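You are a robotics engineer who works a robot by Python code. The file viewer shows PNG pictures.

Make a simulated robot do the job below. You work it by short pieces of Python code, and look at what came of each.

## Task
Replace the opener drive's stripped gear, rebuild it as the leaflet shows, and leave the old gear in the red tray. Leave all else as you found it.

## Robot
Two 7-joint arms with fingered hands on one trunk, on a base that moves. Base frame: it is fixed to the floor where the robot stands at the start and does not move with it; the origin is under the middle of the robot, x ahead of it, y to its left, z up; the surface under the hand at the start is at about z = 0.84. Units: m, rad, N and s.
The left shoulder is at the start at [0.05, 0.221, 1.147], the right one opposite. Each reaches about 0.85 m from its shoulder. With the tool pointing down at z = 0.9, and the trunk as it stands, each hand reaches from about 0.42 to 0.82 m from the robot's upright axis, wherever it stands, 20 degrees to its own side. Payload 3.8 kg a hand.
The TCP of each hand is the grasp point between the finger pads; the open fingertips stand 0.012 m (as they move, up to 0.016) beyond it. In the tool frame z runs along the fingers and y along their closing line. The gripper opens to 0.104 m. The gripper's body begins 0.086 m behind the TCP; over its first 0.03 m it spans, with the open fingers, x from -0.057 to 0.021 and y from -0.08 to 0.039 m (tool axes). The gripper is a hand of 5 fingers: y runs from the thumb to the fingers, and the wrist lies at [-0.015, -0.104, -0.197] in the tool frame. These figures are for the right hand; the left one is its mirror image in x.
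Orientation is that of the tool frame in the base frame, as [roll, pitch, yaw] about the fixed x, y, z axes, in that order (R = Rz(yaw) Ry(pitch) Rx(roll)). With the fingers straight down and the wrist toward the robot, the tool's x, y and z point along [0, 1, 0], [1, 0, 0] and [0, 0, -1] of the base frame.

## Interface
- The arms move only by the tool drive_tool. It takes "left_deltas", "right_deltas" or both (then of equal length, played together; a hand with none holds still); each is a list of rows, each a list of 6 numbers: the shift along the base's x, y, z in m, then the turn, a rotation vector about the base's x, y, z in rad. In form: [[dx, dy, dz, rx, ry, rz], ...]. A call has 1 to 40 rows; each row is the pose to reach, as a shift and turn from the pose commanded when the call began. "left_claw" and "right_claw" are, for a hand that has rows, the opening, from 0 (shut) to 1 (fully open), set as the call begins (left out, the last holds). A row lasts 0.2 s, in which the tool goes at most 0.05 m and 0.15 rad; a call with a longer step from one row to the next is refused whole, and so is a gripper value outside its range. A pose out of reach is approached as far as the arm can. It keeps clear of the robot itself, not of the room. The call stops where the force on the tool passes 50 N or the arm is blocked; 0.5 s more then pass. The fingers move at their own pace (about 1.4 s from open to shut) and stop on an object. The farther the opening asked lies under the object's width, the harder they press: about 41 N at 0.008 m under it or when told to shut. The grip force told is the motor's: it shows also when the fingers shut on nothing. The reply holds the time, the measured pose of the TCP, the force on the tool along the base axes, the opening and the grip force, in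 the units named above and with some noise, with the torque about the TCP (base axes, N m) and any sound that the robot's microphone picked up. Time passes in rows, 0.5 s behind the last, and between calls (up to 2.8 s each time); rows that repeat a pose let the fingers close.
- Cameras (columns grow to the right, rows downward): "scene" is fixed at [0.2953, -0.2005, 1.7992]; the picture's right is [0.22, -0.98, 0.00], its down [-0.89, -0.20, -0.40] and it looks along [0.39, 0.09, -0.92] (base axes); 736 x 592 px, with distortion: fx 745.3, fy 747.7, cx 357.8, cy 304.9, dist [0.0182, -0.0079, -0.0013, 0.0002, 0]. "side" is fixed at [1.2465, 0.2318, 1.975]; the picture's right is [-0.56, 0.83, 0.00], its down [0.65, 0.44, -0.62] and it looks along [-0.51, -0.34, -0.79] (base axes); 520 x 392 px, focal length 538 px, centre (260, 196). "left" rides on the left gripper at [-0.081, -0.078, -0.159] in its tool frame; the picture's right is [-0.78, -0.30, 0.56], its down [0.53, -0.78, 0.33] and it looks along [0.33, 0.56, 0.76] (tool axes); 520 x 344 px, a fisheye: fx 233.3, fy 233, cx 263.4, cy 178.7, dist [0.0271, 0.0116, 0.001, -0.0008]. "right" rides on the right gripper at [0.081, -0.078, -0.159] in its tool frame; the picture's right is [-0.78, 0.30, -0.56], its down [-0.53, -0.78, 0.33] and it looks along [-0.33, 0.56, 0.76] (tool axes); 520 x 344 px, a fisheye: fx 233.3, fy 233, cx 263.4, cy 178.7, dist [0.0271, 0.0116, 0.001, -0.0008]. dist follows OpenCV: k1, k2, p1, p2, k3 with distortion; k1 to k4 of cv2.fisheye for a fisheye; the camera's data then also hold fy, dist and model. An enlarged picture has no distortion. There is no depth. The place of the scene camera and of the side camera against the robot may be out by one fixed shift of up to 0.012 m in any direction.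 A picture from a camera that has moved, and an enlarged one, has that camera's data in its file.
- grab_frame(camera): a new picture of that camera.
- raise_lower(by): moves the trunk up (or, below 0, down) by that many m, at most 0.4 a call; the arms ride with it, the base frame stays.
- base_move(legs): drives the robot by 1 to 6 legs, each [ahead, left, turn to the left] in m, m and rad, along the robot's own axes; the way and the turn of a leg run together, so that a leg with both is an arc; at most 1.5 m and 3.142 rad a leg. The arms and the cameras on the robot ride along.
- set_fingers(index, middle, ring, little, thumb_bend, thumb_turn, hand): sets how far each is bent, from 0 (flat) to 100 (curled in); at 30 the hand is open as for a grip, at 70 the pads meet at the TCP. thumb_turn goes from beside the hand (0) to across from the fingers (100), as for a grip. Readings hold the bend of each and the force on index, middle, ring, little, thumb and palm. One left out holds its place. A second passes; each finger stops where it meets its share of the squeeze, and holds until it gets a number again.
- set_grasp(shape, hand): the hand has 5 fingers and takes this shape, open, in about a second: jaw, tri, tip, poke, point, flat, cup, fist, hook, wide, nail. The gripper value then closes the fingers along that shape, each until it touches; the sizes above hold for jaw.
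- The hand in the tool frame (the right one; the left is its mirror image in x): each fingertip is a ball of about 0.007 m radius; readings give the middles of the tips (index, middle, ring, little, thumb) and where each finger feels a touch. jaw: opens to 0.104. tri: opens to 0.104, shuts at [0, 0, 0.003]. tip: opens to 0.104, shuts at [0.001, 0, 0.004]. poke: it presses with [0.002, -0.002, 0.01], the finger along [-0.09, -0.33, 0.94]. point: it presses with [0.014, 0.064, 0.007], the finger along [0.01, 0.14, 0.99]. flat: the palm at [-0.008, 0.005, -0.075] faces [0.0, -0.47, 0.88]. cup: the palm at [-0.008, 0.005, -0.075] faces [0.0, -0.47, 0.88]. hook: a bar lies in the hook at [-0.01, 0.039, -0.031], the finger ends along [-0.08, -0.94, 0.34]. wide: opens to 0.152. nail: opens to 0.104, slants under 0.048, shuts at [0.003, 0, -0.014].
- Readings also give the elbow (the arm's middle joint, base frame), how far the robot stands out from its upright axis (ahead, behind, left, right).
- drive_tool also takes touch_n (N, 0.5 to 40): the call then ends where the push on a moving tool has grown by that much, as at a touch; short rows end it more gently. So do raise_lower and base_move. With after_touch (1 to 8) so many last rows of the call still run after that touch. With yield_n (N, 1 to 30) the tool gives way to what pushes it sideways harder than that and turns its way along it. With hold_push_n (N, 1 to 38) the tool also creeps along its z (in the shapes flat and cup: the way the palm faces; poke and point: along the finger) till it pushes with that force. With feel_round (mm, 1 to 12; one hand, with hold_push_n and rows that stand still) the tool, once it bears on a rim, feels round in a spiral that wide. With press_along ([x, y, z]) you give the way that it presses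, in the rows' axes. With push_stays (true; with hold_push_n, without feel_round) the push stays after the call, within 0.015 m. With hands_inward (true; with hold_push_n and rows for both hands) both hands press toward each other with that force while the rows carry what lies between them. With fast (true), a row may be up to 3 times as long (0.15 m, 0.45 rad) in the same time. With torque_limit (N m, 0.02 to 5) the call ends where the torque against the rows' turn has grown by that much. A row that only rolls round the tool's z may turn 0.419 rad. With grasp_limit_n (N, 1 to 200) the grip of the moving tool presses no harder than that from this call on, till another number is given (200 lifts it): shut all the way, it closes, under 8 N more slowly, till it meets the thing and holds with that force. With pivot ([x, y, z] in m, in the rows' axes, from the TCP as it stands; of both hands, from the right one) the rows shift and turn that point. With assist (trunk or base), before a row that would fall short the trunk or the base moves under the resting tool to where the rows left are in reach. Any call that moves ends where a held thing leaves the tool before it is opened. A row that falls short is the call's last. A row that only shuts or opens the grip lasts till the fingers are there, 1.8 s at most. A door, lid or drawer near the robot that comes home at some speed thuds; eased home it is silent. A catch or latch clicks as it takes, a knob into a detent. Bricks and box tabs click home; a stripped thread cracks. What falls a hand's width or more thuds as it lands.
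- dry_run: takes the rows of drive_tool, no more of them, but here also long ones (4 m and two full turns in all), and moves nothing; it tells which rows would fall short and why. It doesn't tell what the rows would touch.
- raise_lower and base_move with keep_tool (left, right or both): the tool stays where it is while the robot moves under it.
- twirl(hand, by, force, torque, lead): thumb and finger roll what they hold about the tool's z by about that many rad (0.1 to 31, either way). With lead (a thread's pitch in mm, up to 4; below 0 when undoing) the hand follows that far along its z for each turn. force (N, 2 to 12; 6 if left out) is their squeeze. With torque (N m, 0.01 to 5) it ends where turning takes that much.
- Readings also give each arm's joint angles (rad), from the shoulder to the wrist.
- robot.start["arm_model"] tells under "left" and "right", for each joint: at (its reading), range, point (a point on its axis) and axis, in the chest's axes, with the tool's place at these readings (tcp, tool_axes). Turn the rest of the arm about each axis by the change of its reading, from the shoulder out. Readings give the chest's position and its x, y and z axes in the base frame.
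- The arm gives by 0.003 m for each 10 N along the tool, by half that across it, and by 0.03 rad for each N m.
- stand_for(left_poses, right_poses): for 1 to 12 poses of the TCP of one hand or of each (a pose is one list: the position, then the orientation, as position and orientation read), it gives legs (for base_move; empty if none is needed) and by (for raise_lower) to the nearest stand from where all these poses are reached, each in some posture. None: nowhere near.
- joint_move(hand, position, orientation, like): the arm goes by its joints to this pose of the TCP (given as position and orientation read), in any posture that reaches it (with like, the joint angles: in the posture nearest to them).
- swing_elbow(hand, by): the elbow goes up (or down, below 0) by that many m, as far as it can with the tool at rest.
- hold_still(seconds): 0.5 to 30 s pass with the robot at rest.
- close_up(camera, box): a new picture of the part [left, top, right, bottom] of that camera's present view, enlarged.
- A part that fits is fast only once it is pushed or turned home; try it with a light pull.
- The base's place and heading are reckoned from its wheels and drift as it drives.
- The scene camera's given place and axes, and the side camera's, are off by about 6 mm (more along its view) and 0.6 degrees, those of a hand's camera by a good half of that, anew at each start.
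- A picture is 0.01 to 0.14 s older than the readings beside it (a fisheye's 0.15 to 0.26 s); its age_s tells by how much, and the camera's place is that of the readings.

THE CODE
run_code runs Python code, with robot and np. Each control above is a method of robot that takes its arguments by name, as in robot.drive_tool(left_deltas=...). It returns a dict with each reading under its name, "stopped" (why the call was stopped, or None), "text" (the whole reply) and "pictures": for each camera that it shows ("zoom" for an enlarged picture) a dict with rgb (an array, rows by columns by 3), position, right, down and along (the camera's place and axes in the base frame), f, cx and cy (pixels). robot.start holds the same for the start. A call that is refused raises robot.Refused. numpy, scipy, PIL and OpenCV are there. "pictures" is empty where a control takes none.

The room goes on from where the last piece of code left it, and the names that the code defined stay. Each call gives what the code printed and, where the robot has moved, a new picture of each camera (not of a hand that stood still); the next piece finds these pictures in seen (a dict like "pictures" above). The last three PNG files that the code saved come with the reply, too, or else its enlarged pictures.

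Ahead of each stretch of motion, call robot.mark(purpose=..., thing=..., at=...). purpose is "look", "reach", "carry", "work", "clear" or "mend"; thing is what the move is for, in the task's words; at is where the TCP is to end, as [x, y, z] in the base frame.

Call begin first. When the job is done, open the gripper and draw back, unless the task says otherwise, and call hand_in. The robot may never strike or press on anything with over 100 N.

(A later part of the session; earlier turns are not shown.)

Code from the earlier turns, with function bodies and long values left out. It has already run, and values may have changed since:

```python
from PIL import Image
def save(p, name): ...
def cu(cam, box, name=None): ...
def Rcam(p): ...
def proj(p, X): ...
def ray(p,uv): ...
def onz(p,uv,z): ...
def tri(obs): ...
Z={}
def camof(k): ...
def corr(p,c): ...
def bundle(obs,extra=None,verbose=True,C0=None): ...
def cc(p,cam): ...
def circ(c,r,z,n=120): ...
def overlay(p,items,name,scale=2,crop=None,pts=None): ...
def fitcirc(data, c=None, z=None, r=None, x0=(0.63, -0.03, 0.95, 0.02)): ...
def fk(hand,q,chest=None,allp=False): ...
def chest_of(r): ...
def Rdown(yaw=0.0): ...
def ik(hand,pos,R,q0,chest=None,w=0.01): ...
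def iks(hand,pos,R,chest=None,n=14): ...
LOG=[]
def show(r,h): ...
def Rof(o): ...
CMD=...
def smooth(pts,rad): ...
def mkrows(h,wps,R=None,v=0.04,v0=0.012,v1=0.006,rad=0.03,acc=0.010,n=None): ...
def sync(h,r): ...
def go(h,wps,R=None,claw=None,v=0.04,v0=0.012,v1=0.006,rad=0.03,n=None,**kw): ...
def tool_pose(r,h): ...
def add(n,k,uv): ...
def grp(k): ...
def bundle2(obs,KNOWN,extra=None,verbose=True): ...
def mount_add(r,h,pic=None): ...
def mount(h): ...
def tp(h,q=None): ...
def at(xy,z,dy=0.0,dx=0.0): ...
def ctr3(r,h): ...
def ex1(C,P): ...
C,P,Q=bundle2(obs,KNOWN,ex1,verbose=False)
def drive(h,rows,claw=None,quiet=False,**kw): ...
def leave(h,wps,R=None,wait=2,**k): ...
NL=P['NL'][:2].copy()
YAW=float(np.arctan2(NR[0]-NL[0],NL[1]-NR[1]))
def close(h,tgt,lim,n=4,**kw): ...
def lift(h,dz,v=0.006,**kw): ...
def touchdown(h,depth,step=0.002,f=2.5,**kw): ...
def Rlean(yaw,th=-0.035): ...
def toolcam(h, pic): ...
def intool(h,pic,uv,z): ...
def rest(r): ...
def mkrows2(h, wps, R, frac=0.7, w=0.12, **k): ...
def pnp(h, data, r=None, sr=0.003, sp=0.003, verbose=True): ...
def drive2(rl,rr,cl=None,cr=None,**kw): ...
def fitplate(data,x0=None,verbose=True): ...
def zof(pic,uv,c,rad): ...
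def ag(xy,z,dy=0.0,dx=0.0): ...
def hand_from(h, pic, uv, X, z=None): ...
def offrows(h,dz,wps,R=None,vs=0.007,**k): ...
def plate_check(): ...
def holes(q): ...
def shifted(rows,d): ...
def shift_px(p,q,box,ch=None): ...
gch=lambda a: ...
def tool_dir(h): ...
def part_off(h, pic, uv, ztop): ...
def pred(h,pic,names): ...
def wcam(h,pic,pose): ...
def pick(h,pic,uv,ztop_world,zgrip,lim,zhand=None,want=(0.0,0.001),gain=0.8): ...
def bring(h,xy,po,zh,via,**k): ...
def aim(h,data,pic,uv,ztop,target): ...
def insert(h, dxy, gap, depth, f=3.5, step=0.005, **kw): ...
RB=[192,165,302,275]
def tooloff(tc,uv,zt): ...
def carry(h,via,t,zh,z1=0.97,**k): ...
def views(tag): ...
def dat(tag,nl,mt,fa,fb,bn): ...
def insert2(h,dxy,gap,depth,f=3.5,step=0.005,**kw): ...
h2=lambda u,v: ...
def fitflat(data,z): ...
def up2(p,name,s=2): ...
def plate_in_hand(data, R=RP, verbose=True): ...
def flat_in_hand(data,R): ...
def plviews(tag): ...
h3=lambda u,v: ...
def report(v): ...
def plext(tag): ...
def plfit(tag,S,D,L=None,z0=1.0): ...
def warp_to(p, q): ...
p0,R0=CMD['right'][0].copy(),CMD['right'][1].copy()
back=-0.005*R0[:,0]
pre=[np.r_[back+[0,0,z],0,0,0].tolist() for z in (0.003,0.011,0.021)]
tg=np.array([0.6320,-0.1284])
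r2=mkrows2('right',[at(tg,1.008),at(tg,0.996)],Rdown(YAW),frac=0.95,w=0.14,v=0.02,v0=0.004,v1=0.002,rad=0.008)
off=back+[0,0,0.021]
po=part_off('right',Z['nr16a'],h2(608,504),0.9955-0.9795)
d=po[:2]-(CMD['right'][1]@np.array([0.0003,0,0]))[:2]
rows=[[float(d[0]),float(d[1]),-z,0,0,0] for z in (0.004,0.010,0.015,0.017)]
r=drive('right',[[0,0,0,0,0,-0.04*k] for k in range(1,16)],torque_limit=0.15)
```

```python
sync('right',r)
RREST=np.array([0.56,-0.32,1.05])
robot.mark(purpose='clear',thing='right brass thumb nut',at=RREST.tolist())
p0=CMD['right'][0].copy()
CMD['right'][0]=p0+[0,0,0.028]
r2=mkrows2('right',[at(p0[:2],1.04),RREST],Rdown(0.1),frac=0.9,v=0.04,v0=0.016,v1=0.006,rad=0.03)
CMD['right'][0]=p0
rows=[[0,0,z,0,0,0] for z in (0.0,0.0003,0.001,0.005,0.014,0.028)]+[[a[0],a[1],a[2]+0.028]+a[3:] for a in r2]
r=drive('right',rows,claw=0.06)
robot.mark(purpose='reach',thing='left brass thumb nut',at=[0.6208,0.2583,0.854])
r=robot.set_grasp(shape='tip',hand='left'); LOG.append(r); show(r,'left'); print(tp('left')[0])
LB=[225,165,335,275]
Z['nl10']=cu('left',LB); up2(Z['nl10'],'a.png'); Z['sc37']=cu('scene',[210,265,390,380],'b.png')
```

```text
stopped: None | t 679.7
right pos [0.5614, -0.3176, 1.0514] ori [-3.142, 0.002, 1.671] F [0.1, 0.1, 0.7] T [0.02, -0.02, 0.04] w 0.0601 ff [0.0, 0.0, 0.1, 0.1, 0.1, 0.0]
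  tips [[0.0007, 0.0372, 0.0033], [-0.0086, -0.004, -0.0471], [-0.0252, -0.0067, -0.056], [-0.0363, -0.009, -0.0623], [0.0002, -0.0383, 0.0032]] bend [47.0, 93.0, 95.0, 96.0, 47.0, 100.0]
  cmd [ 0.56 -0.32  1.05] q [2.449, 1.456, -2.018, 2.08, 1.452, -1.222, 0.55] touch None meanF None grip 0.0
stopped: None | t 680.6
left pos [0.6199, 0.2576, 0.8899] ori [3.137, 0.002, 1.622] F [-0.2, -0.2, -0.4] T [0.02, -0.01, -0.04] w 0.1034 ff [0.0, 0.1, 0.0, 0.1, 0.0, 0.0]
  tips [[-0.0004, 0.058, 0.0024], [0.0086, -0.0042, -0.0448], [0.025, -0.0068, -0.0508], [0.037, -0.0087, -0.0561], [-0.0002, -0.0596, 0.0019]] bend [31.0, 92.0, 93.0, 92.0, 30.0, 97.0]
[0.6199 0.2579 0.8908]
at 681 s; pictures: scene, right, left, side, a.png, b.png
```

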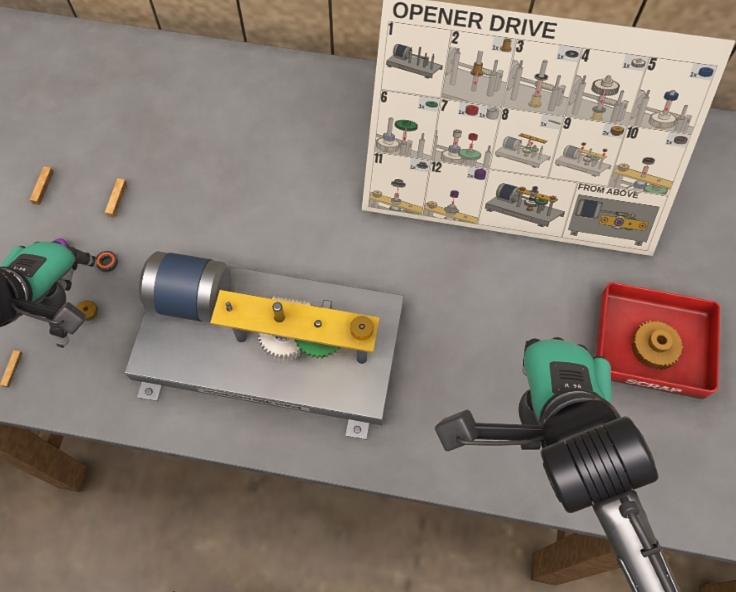

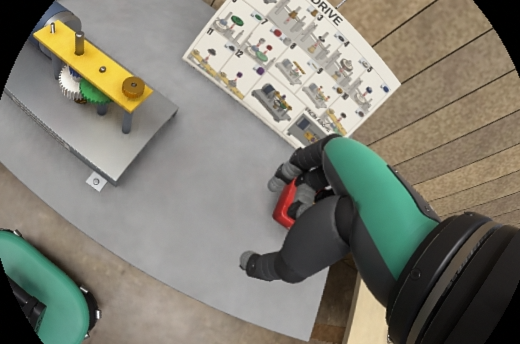

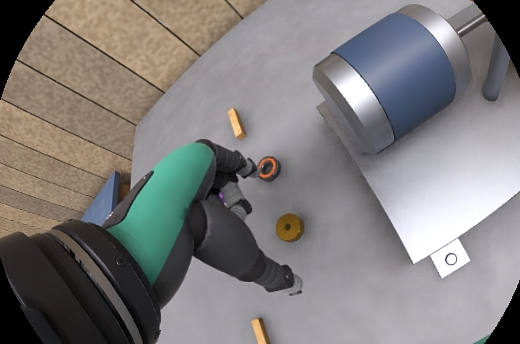

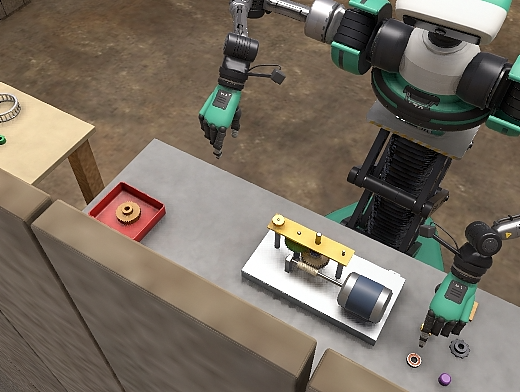

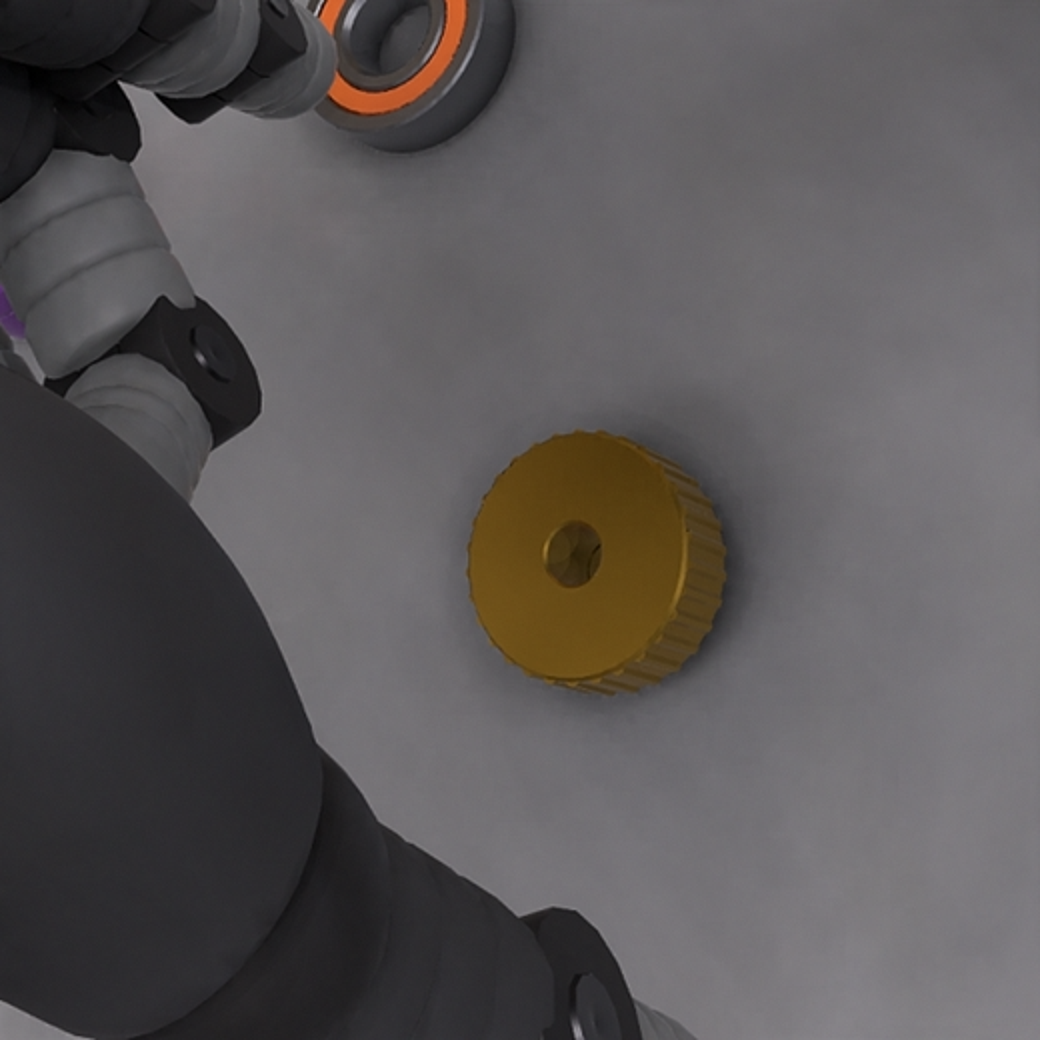

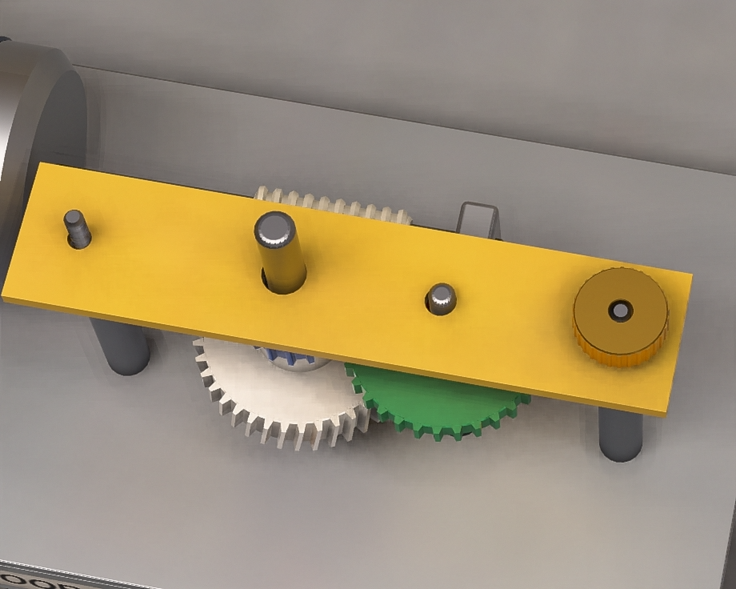

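```python
po=part_off('left',Z['nl10'],h2(572.5,553.5),0.8902-0.8548); print(po, CMD['left'][0]+po)
d=po[:2]-(CMD['left'][1]@np.array([-0.0003,0,0]))[:2]
tg=np.r_[CMD['left'][0][:2]+d,0.8535]
rows=mkrows('left',[tg+[0,0,0.015],tg],v=0.01,v0=0.003,v1=0.002,acc=0.002,rad=0.008)
print(len(rows))
r=drive('left',rows+[rows[-1]],claw=0.040); print(tp('left')[0])
Z['nl11']=cu('left',LB); up2(Z['nl11'],'a.png'); up2(Z['nl0'],'b.png')
```

```text
[ 0.0002  0.001  -0.0354] [0.621  0.2593 0.8546]
7
stopped: None | t 682.8
left pos [0.6191, 0.2599, 0.8526] ori [3.138, 0.0, 1.621] F [0.6, -0.2, 0.4] T [-0.02, -0.01, -0.02] w 0.0411 ff [0.1, 0.1, 0.1, 0.0, 0.1, 0.0]
  tips [[0.0006, 0.026, 0.0041], [0.0089, -0.0038, -0.0481], [0.0244, -0.0071, -0.0553], [0.0361, -0.0089, -0.062], [-0.0003, -0.028, 0.003]] bend [54.0, 93.0, 95.0, 96.0, 54.0, 100.0]
  cmd [0.621  0.2596 0.8535] q [1.951, 1.112, -2.128, 1.946, 0.895, -0.866, 1.206] touch None meanF None grip 0.1
[0.6207 0.2596 0.8525]
at 683 s; pictures: scene, left, side, a.png, b.png
```

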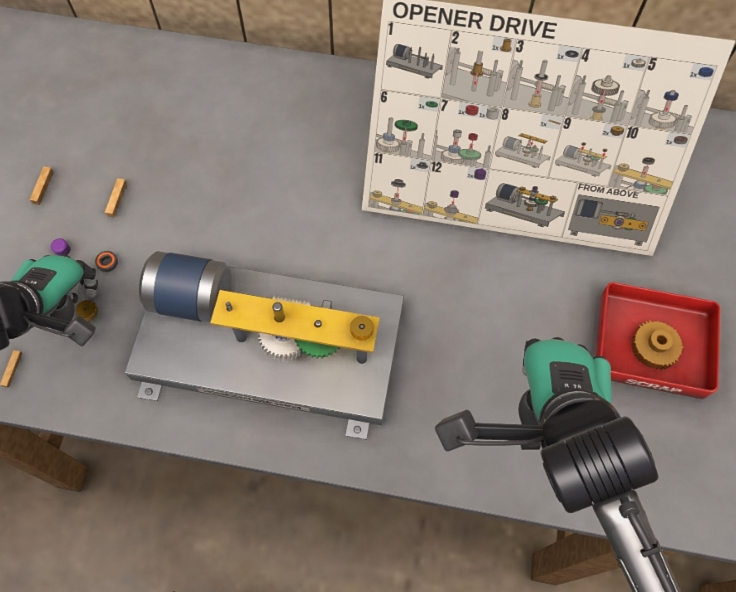

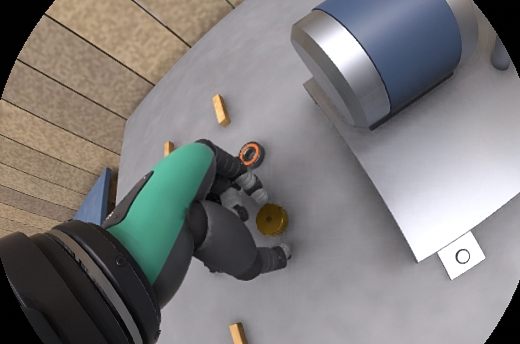

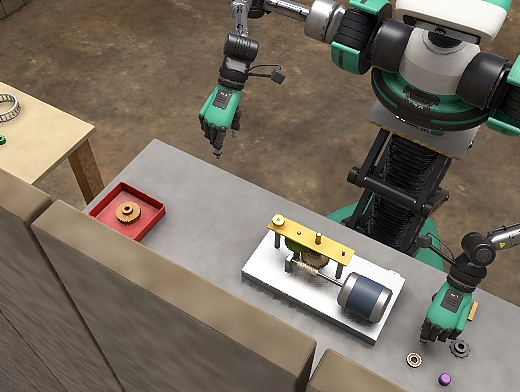

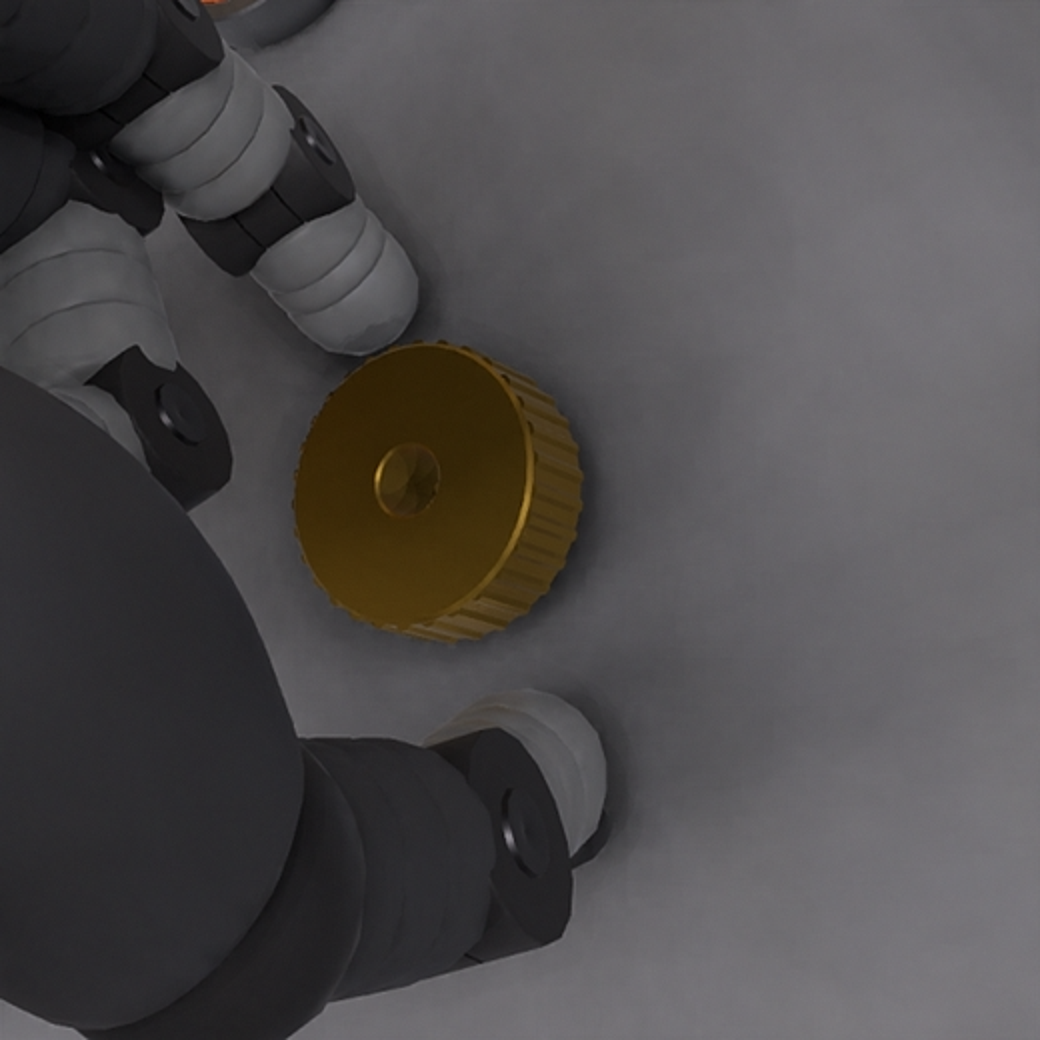

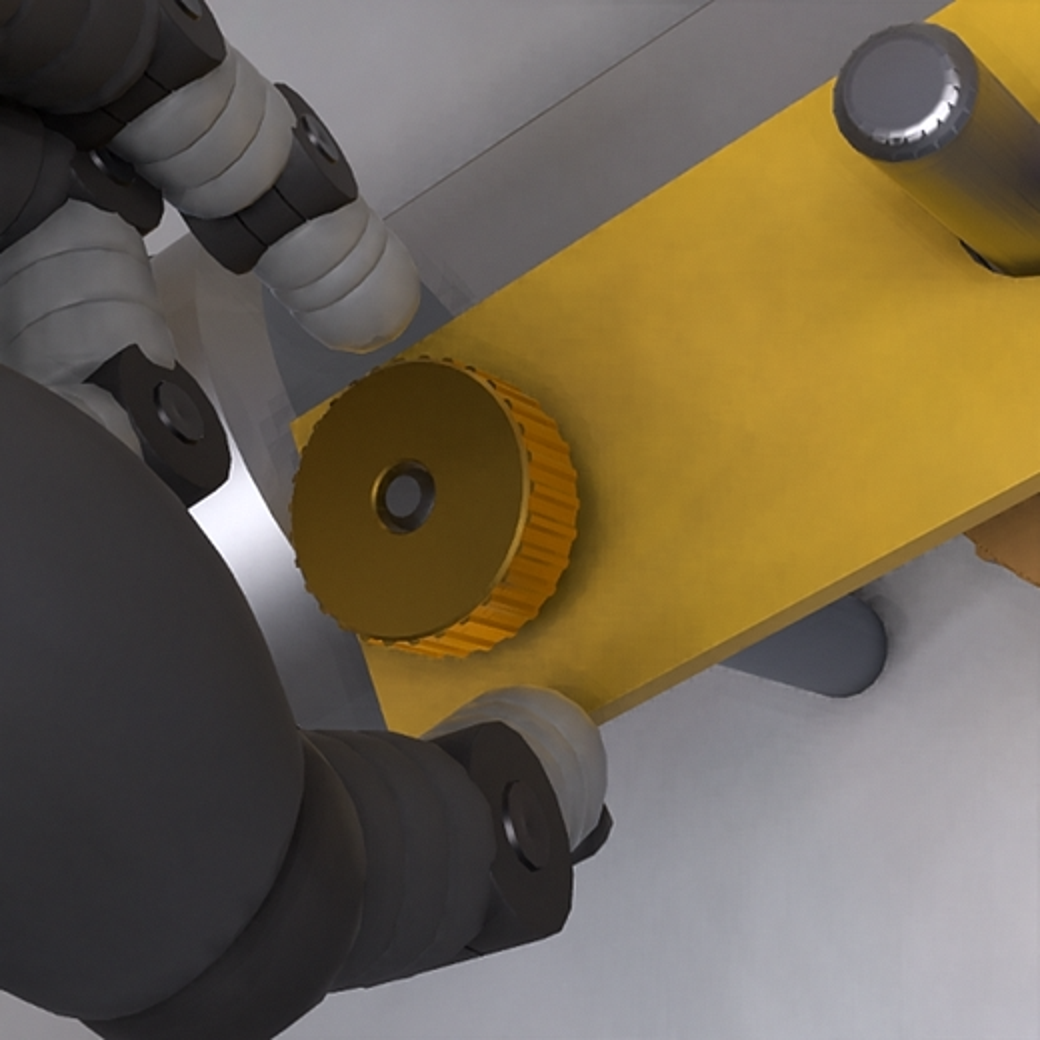

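```python
po=part_off('left',Z['nl11'],h2(407,480),-0.002); print(po, CMD['left'][1].T@po)
d=0.7*(po[:2]-(CMD['left'][1]@np.array([-0.0002,0,0]))[:2])
r=drive('left',[[float(d[0]),float(d[1]),0.0005,0,0,0]]*4,claw=0.0,grasp_limit_n=10); print(tp('left')[0])
Z['nl12']=cu('left',LB); up2(Z['nl12'],'a.png')
```

```text
[-0.     -0.0014  0.002 ] [-0.0014 -0.0001 -0.002 ]
stopped: None | t 685.0
left pos [0.6211, 0.2575, 0.8529] ori [3.138, 0.0, 1.621] F [-0.4, 0.1, -0.2] T [0.01, -0.02, -0.03] w 0.0221 ff [8.9, 0.0, 0.0, 0.0, 9.0, 0.0]
  tips [[-0.0013, 0.016, 0.0044], [0.008, -0.0042, -0.0573], [0.0249, -0.0057, -0.0639], [0.0363, -0.0074, -0.0689], [0.0002, -0.0199, 0.0026]] bend [62.0, 99.0, 100.0, 100.0, 61.0, 100.0]
  cmd [0.621  0.2588 0.854 ] q [1.95, 1.108, -2.126, 1.948, 0.894, -0.867, 1.21] touch [[-0.0001, 0.0116, 0.0041], None, None, None, [-0.0003, -0.0141, 0.0037]] meanF [-0.03, 0.04, -0.28] grip 9.6
[0.621  0.2587 0.853 ]
at 685 s; pictures: scene, left, side, a.png
```

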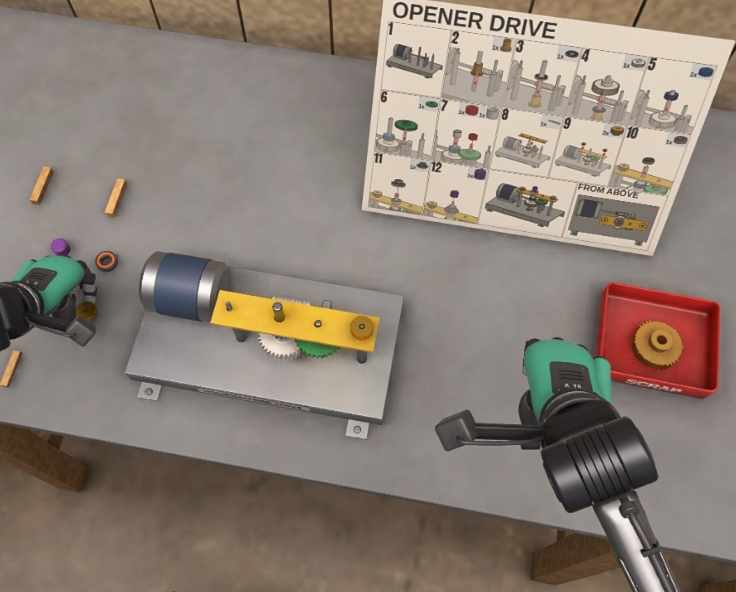

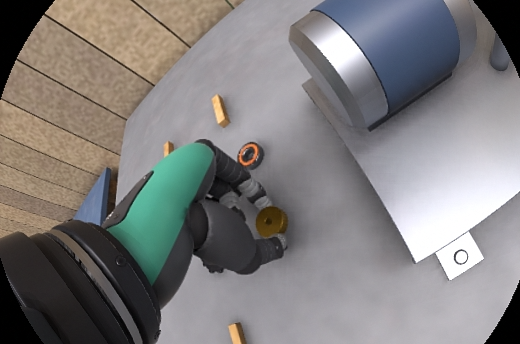

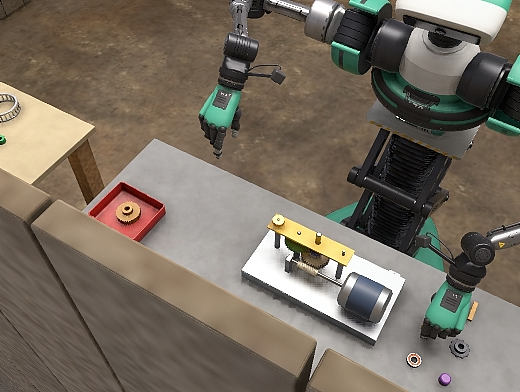

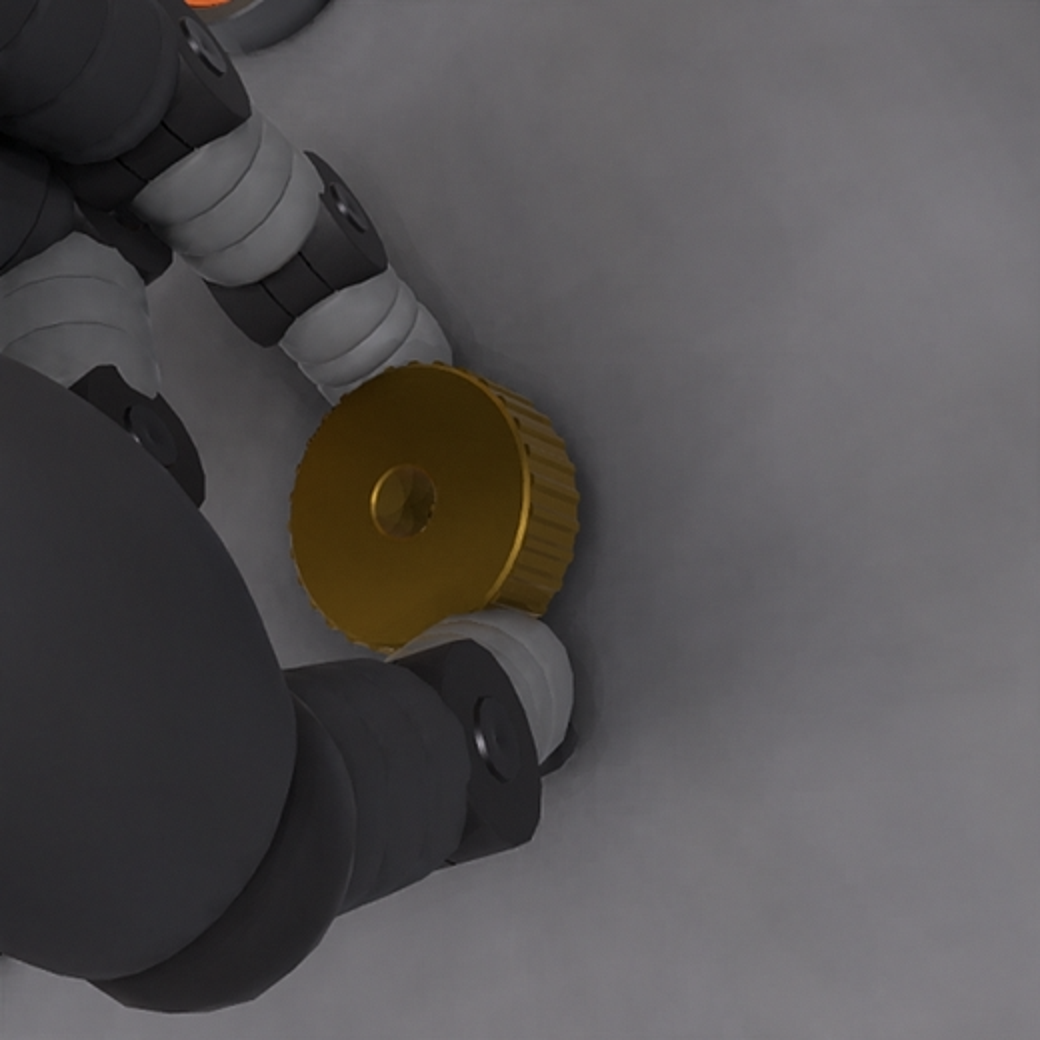

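```python
po=part_off('left',Z['nl12'],h2(403.5,501),-0.0015); print(po)
t=np.asarray(NL)[:2]-po[:2]
robot.mark(purpose='carry',thing='left brass thumb nut',at=[float(t[0]),float(t[1]),0.982])
r=carry('left',[at((0.623,0.15),1.02),at(t,1.02)],t,0.9975,z1=0.99)
Z['nl13a']=cu('left',LB); Z['nl13b']=cu('left',[290,130,410,250]); up2(Z['nl13a'],'a.png'); up2(Z['nl13b'],'b.png')
Z['nl13d']=cu('side',[315,225,375,270]); up2(Z['nl13d'],'c.png')
pred('left',Z['nl13a'],['NL','MT','PFL','PNL']); pred('left',Z['nl13b'],['NR','MT','ID'])
```

```text
[-0.0015 -0.0001  0.0015]
stopped: None | t 689.3
left pos [0.6258, 0.0341, 0.9967] ori [3.138, 0.001, 1.622] F [-0.5, -0.6, -0.6] T [-0.01, 0.03, 0.01] w 0.0204 ff [8.9, 0.0, 0.0, 0.0, 8.8, 0.0]
  tips [[-0.0012, 0.0175, 0.0038], [0.0077, -0.0033, -0.0573], [0.0242, -0.0031, -0.0663], [0.0364, -0.0046, -0.0698], [-0.0003, -0.019, 0.003]] bend [62.0, 100.0, 100.0, 100.0, 61.0, 100.0]
  cmd [0.6258 0.0342 0.9975] q [2.131, 0.503, -1.897, 1.81, 1.246, -1.236, 1.445] touch [[0.0003, 0.0125, 0.0048], None, None, None, [-0.0013, -0.0144, 0.0035]] meanF None grip 9.6
[0.6246 0.0332 0.9984]
{'NL': [252.8, 268.1], 'MT': [491.0, 81.1], 'PFL': [192.6, 231.6], 'PNL': [257.3, 413.1]}
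{'NR': [664.5, -26.6], 'MT': [159.4, 226.6], 'ID': [392.1, 154.3]}
at 689 s; pictures: scene, left, side, a.png, b.png, c.png
```

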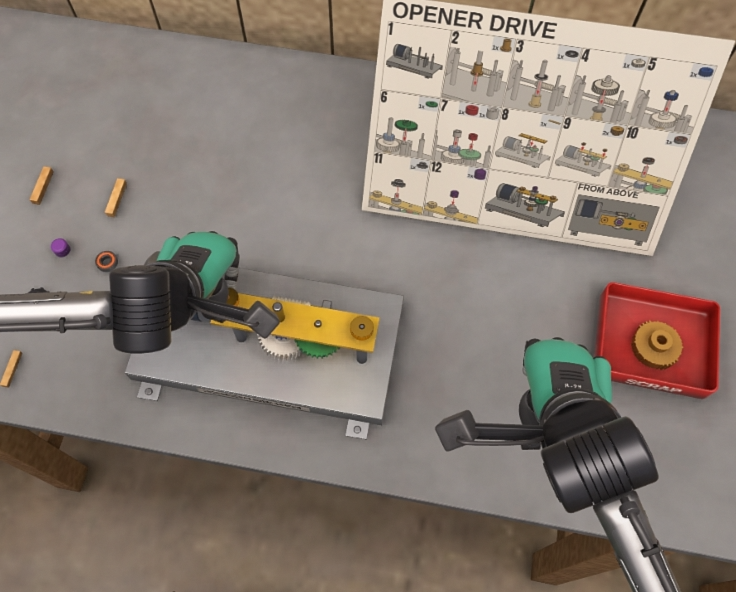

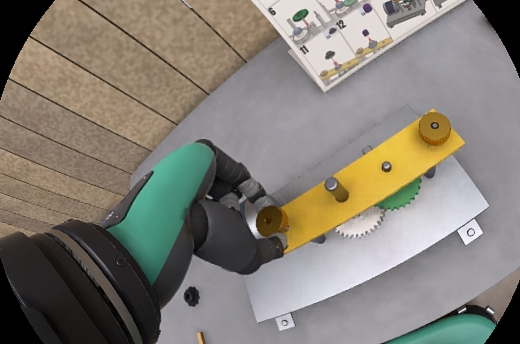

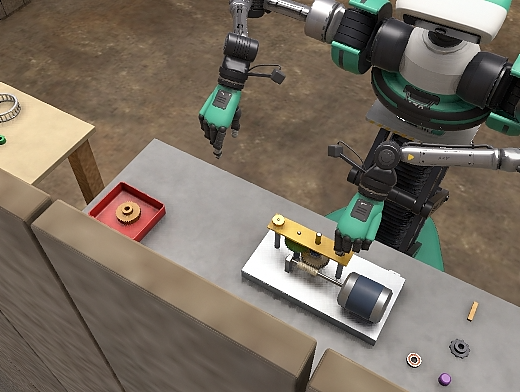

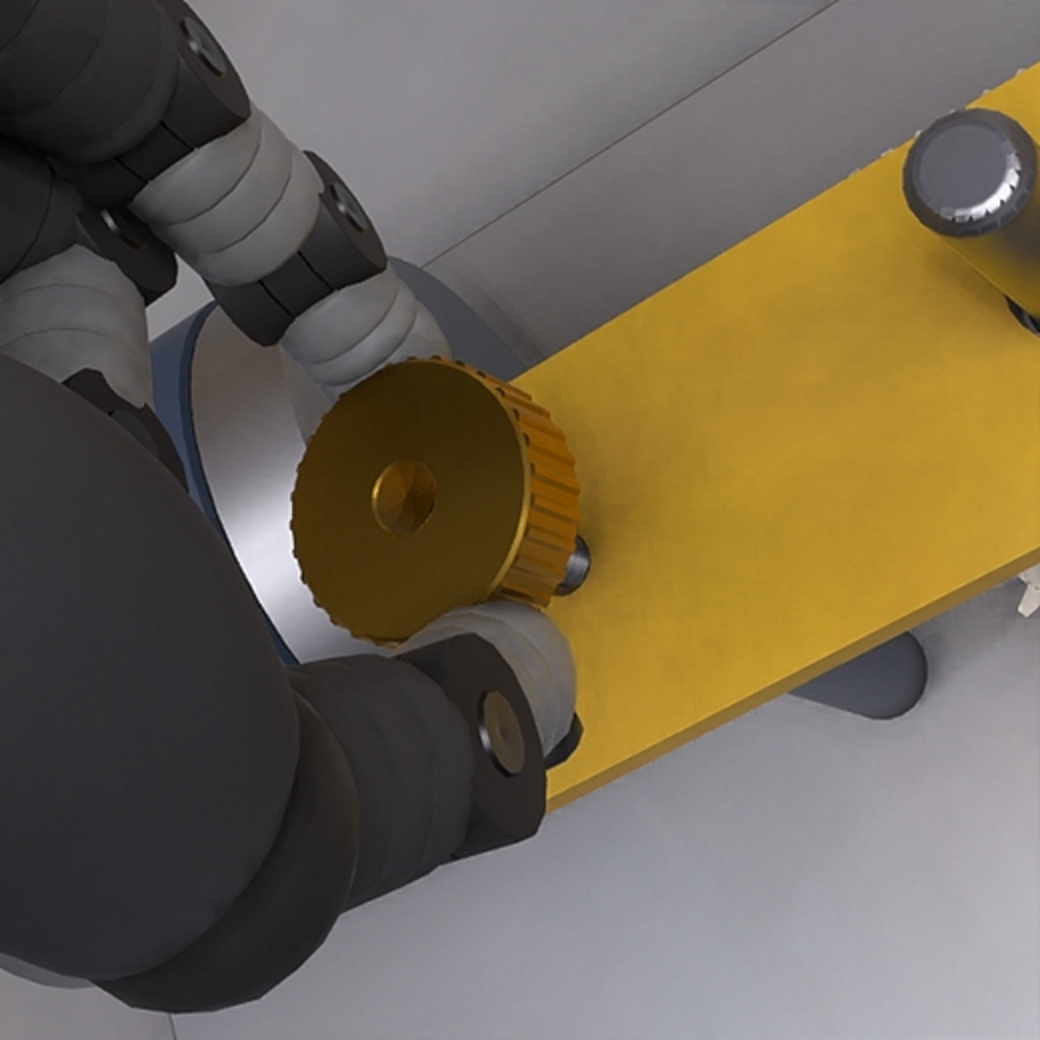

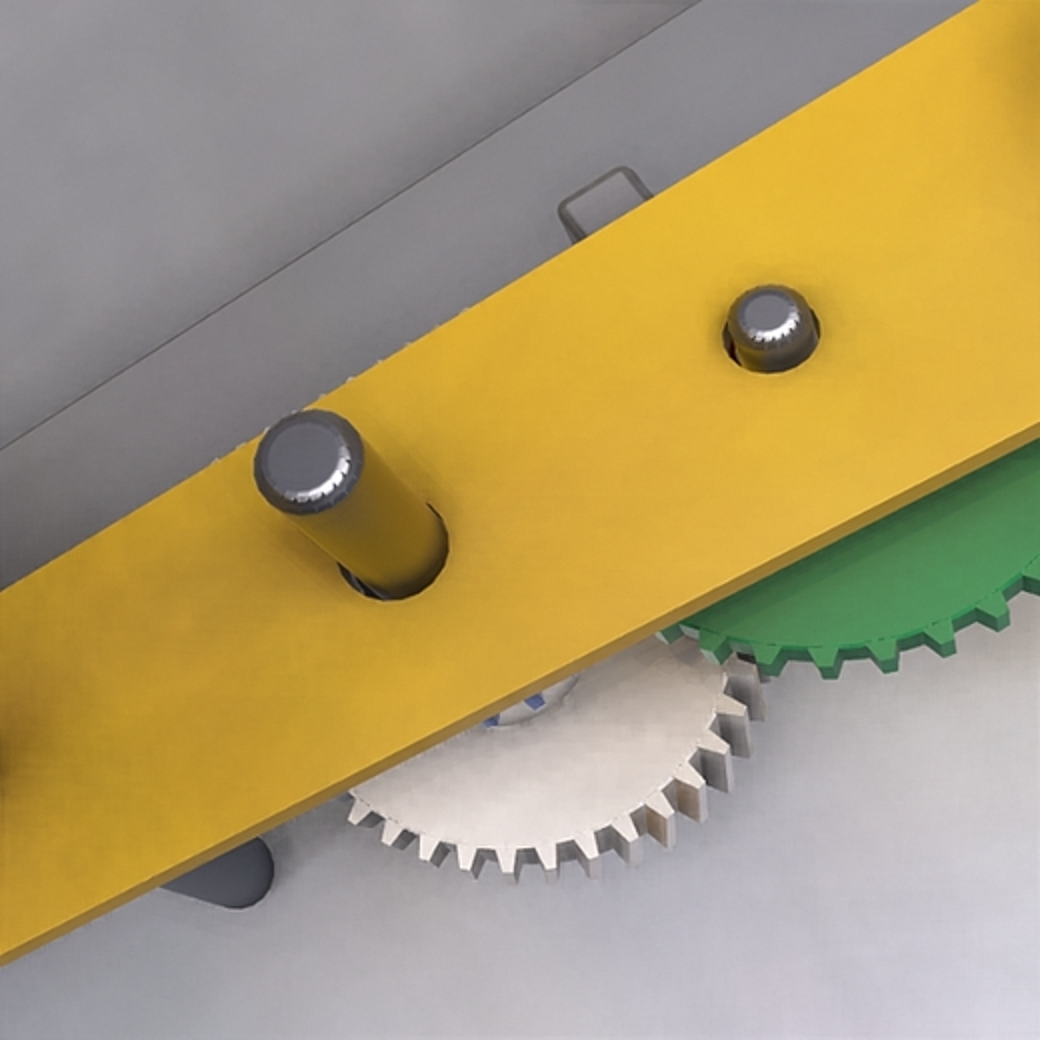

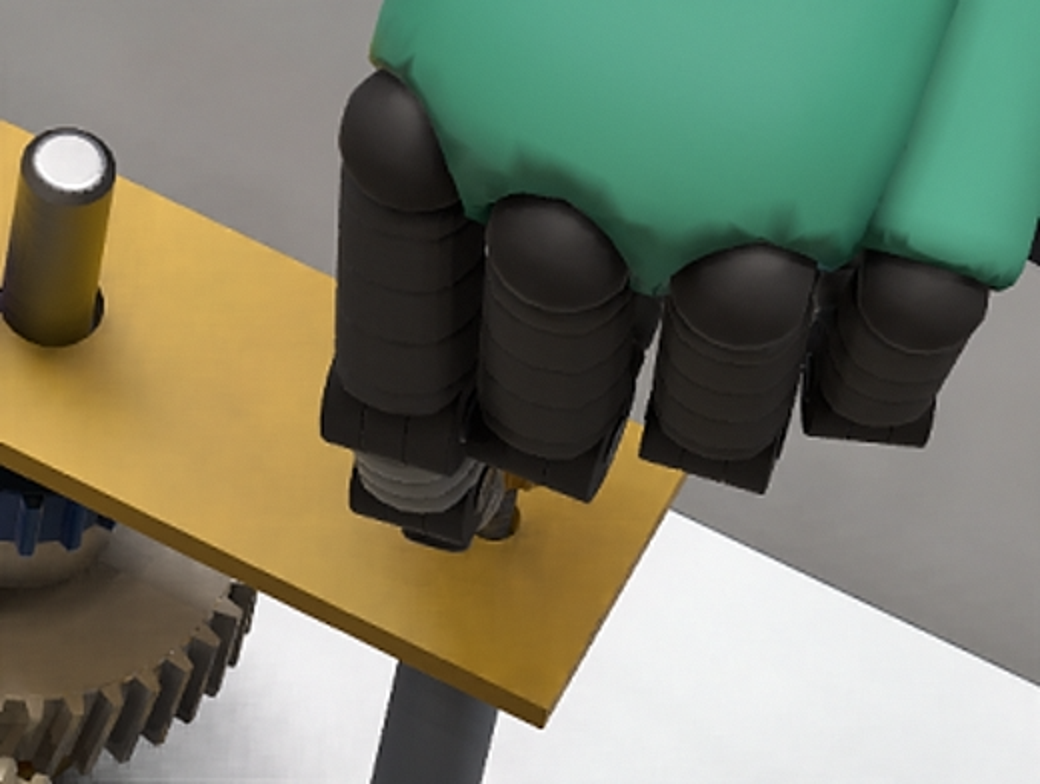

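```python
Z['nl13c']=cu('left',[405,95,515,255]); up2(Z['nl13c'],'a.png'); pred('left',Z['nl13c'],['NR','FRa','FRb','BNR'])
Z['nl13e']=cu('left',[245,290,315,344],'b.png'); pred('left',Z['nl13e'],['FLa','FLb','BNL'])
Z['nl13s']=cu('scene',[205,275,265,323],'c.png'); print(proj(cc(Z['nl13s'],'scene'),np.r_[NL[:2],0.999]))
```

```text
{'NR': [110.4, 143.1], 'FRa': [229.4, 447.0], 'FRb': [302.7, 420.3], 'BNR': [325.2, 346.0]}
{'FLa': [259.7, 363.6], 'FLb': [368.8, 323.4], 'BNL': [96.7, 287.7]}
[[246.4183 264.8013]]
at 689 s; pictures: a.png, b.png, c.png
```

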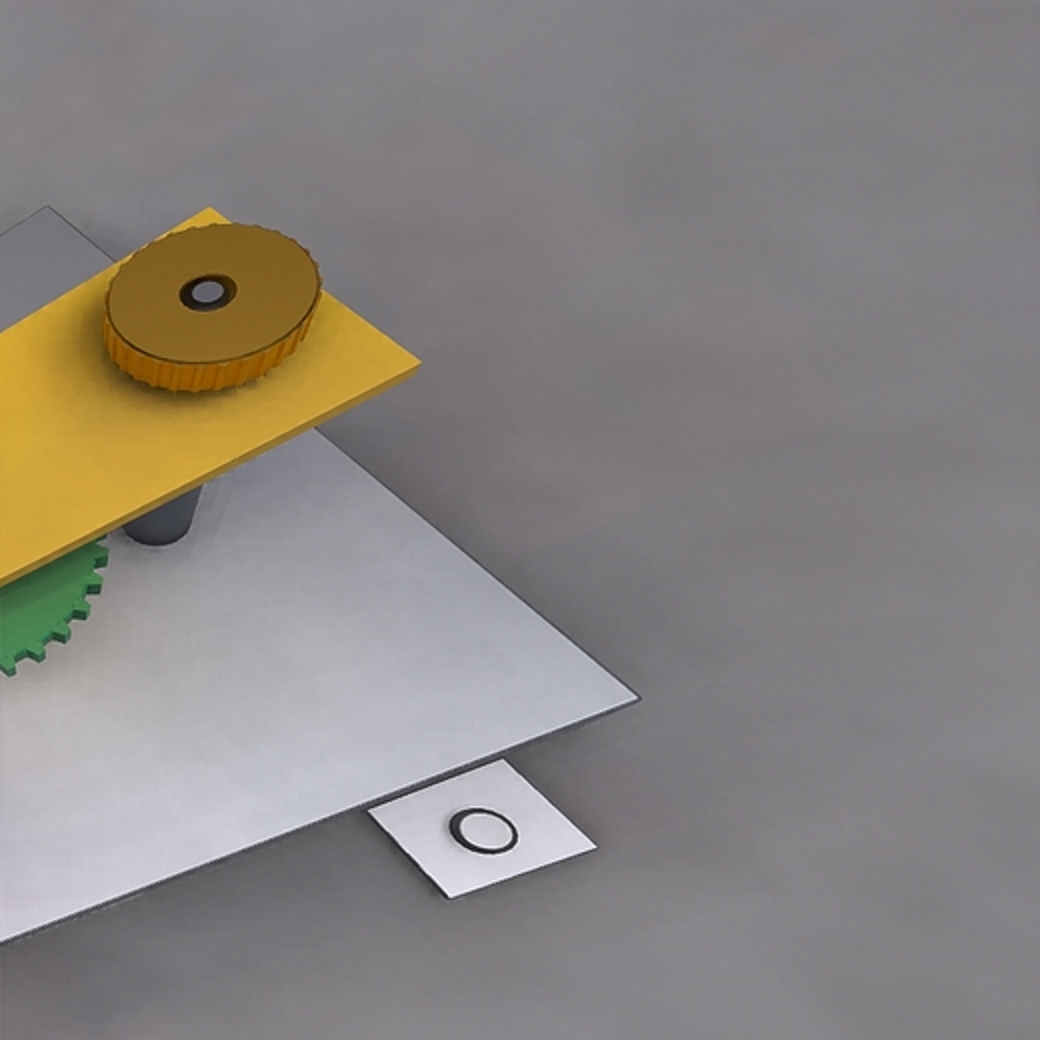

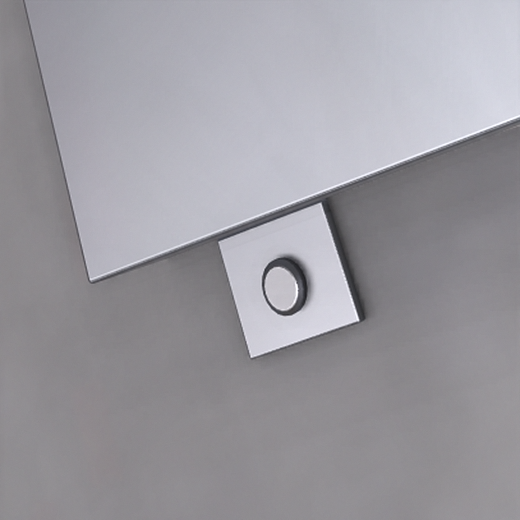

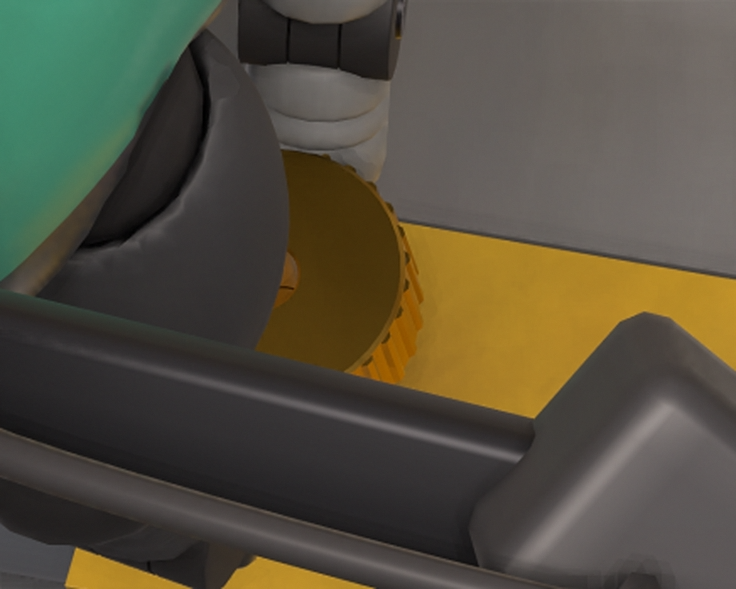

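```python
data=[(Z['nl13b'],P['MT'],h2(303.5,455)),(Z['nl13b'],P['ID'],h2(768,311.5)),(Z['nl13c'],P['NR'],h2(208,291.5)),(Z['nl13c'],P['FRa'],h2(448,898)),(Z['nl13c'],P['FRb'],h2(596,848)),(Z['nl13c'],P['BNR'],h2(638,697)),(Z['nl13e'],P['FLa'],(251,358)),(Z['nl13e'],P['FLb'],(359,319)),(Z['nl13e'],P['BNL'],(89,279))]
d,pp=aim('left',data,Z['nl13a'],h2(404.5,496.5),-0.0015,NL)
pose=pnp('left',data,sp=0.0012,verbose=False); w=wcam('left',Z['nl13a'],pose); sc=cc(Z['nl13s'],'scene')
rim=[(290,153),(330,163),(365,185),(390,220),(402,265),(397,305),(378,342),(350,368)]
top=onz(w,h2(404.5,496.5),pose[0][2]+0.0015)
for z in (0.997,0.998,0.999,1.0): print(z,fitcirc([(sc,rim)],z=z,x0=(0.624,0.034,z,0.013)),onz(w,h2(404.5,496.5),z))
overlay(sc,[circ(top,0.0133,top[2]),circ(top,0.0035,top[2]),circ(NL,0.0133,top[2])],'a.png',scale=2,crop=(100,100,500,450))
```

```text
pnp pos [0.6245 0.0327 0.9981] d [-0.0014 -0.0015  0.0006  0.0005 -0.0036  0.0049] res [ 0.2 -0.3 -0.1  0.9  0.4  0.1  0.4 -0.3 -0.5 -1.5  0.6  0.  -0.4 -0.6  0.2 -0.9 -0.2  1.7]
part [0.6233 0.0323 0.9996] correction [0.001  0.0018]
0.997 (array([0.6243, 0.0327]), 0.997, 0.0131, array([ 0.01,  0.02,  0.02, -0.11, -0.02,  0.08,  0.1 , -0.1 ])) [0.6245 0.0337 0.997 ]
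0.998 (array([0.6239, 0.0324]), 0.998, 0.013, array([ 0.01,  0.02,  0.02, -0.11, -0.02,  0.08,  0.1 , -0.1 ])) [0.624  0.0331 0.998 ]
0.999 (array([0.6235, 0.0321]), 0.999, 0.013, array([ 0.01,  0.02,  0.02, -0.11, -0.02,  0.08,  0.1 , -0.1 ])) [0.6236 0.0326 0.999 ]
1.0 (array([0.6231, 0.0318]), 1.0, 0.013, array([ 0.01,  0.02,  0.02, -0.11, -0.02,  0.08,  0.1 , -0.1 ])) [0.6231 0.0321 1.    ]
at 689 s; pictures: a.png
```

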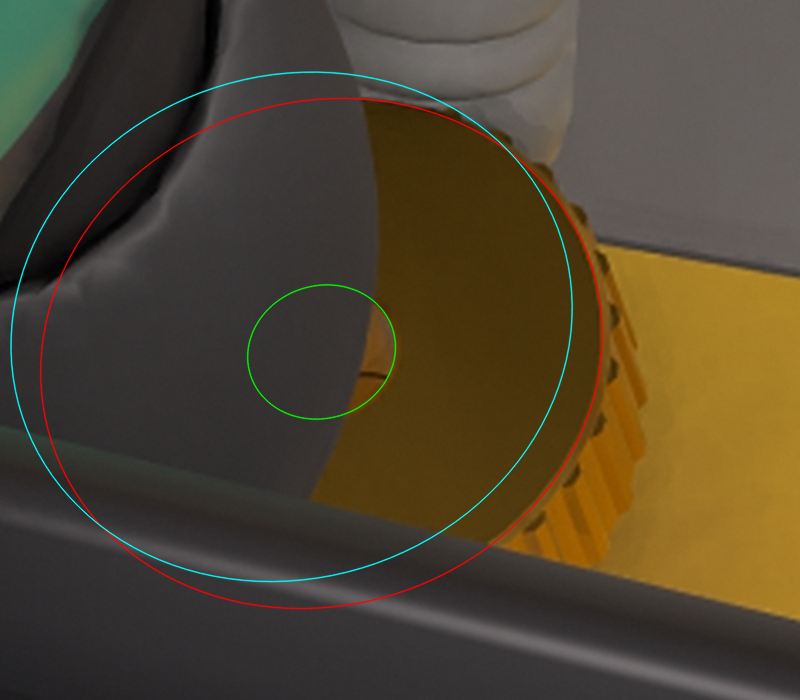

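```python
r=insert2('left',(0.0007,0.0014),0.005,0.020,f=2.5); print(tp('left')[0])
Z['nl14a']=cu('left',LB); up2(Z['nl14a'],'a.png'); Z['nl14s']=cu('scene',[205,275,265,323],'c.png')
```

```text
stopped: stopped in row 11 (left hand): the force on the tool changed by as much as was asked; the commanded pose now lies on the row's line, as far along as the tool got | t 692.0
left pos [0.6256, 0.0343, 0.9813] ori [3.137, 0.004, 1.62] F [-0.6, 0.4, 0.0] T [0.0, 0.01, -0.02] w 0.0205 ff [9.1, 0.1, 0.1, 0.1, 9.7, 0.1]
  tips [[-0.0011, 0.0158, 0.0035], [0.0077, -0.0033, -0.0573], [0.0242, -0.0031, -0.0663], [0.0364, -0.0046, -0.0698], [-0.0003, -0.0198, 0.0032]] bend [62.0, 100.0, 100.0, 100.0, 61.0, 100.0]
  cmd [0.6265 0.0356 0.9813] q [2.101, 0.504, -1.909, 1.813, 1.21, -1.222, 1.463] touch [[0.0003, 0.0119, 0.0047], None, None, None, [-0.001, -0.0139, 0.0029]] meanF None grip 10.1
[0.626  0.0345 0.983 ]
at 692 s; pictures: scene, left, side, a.png, c.png
```

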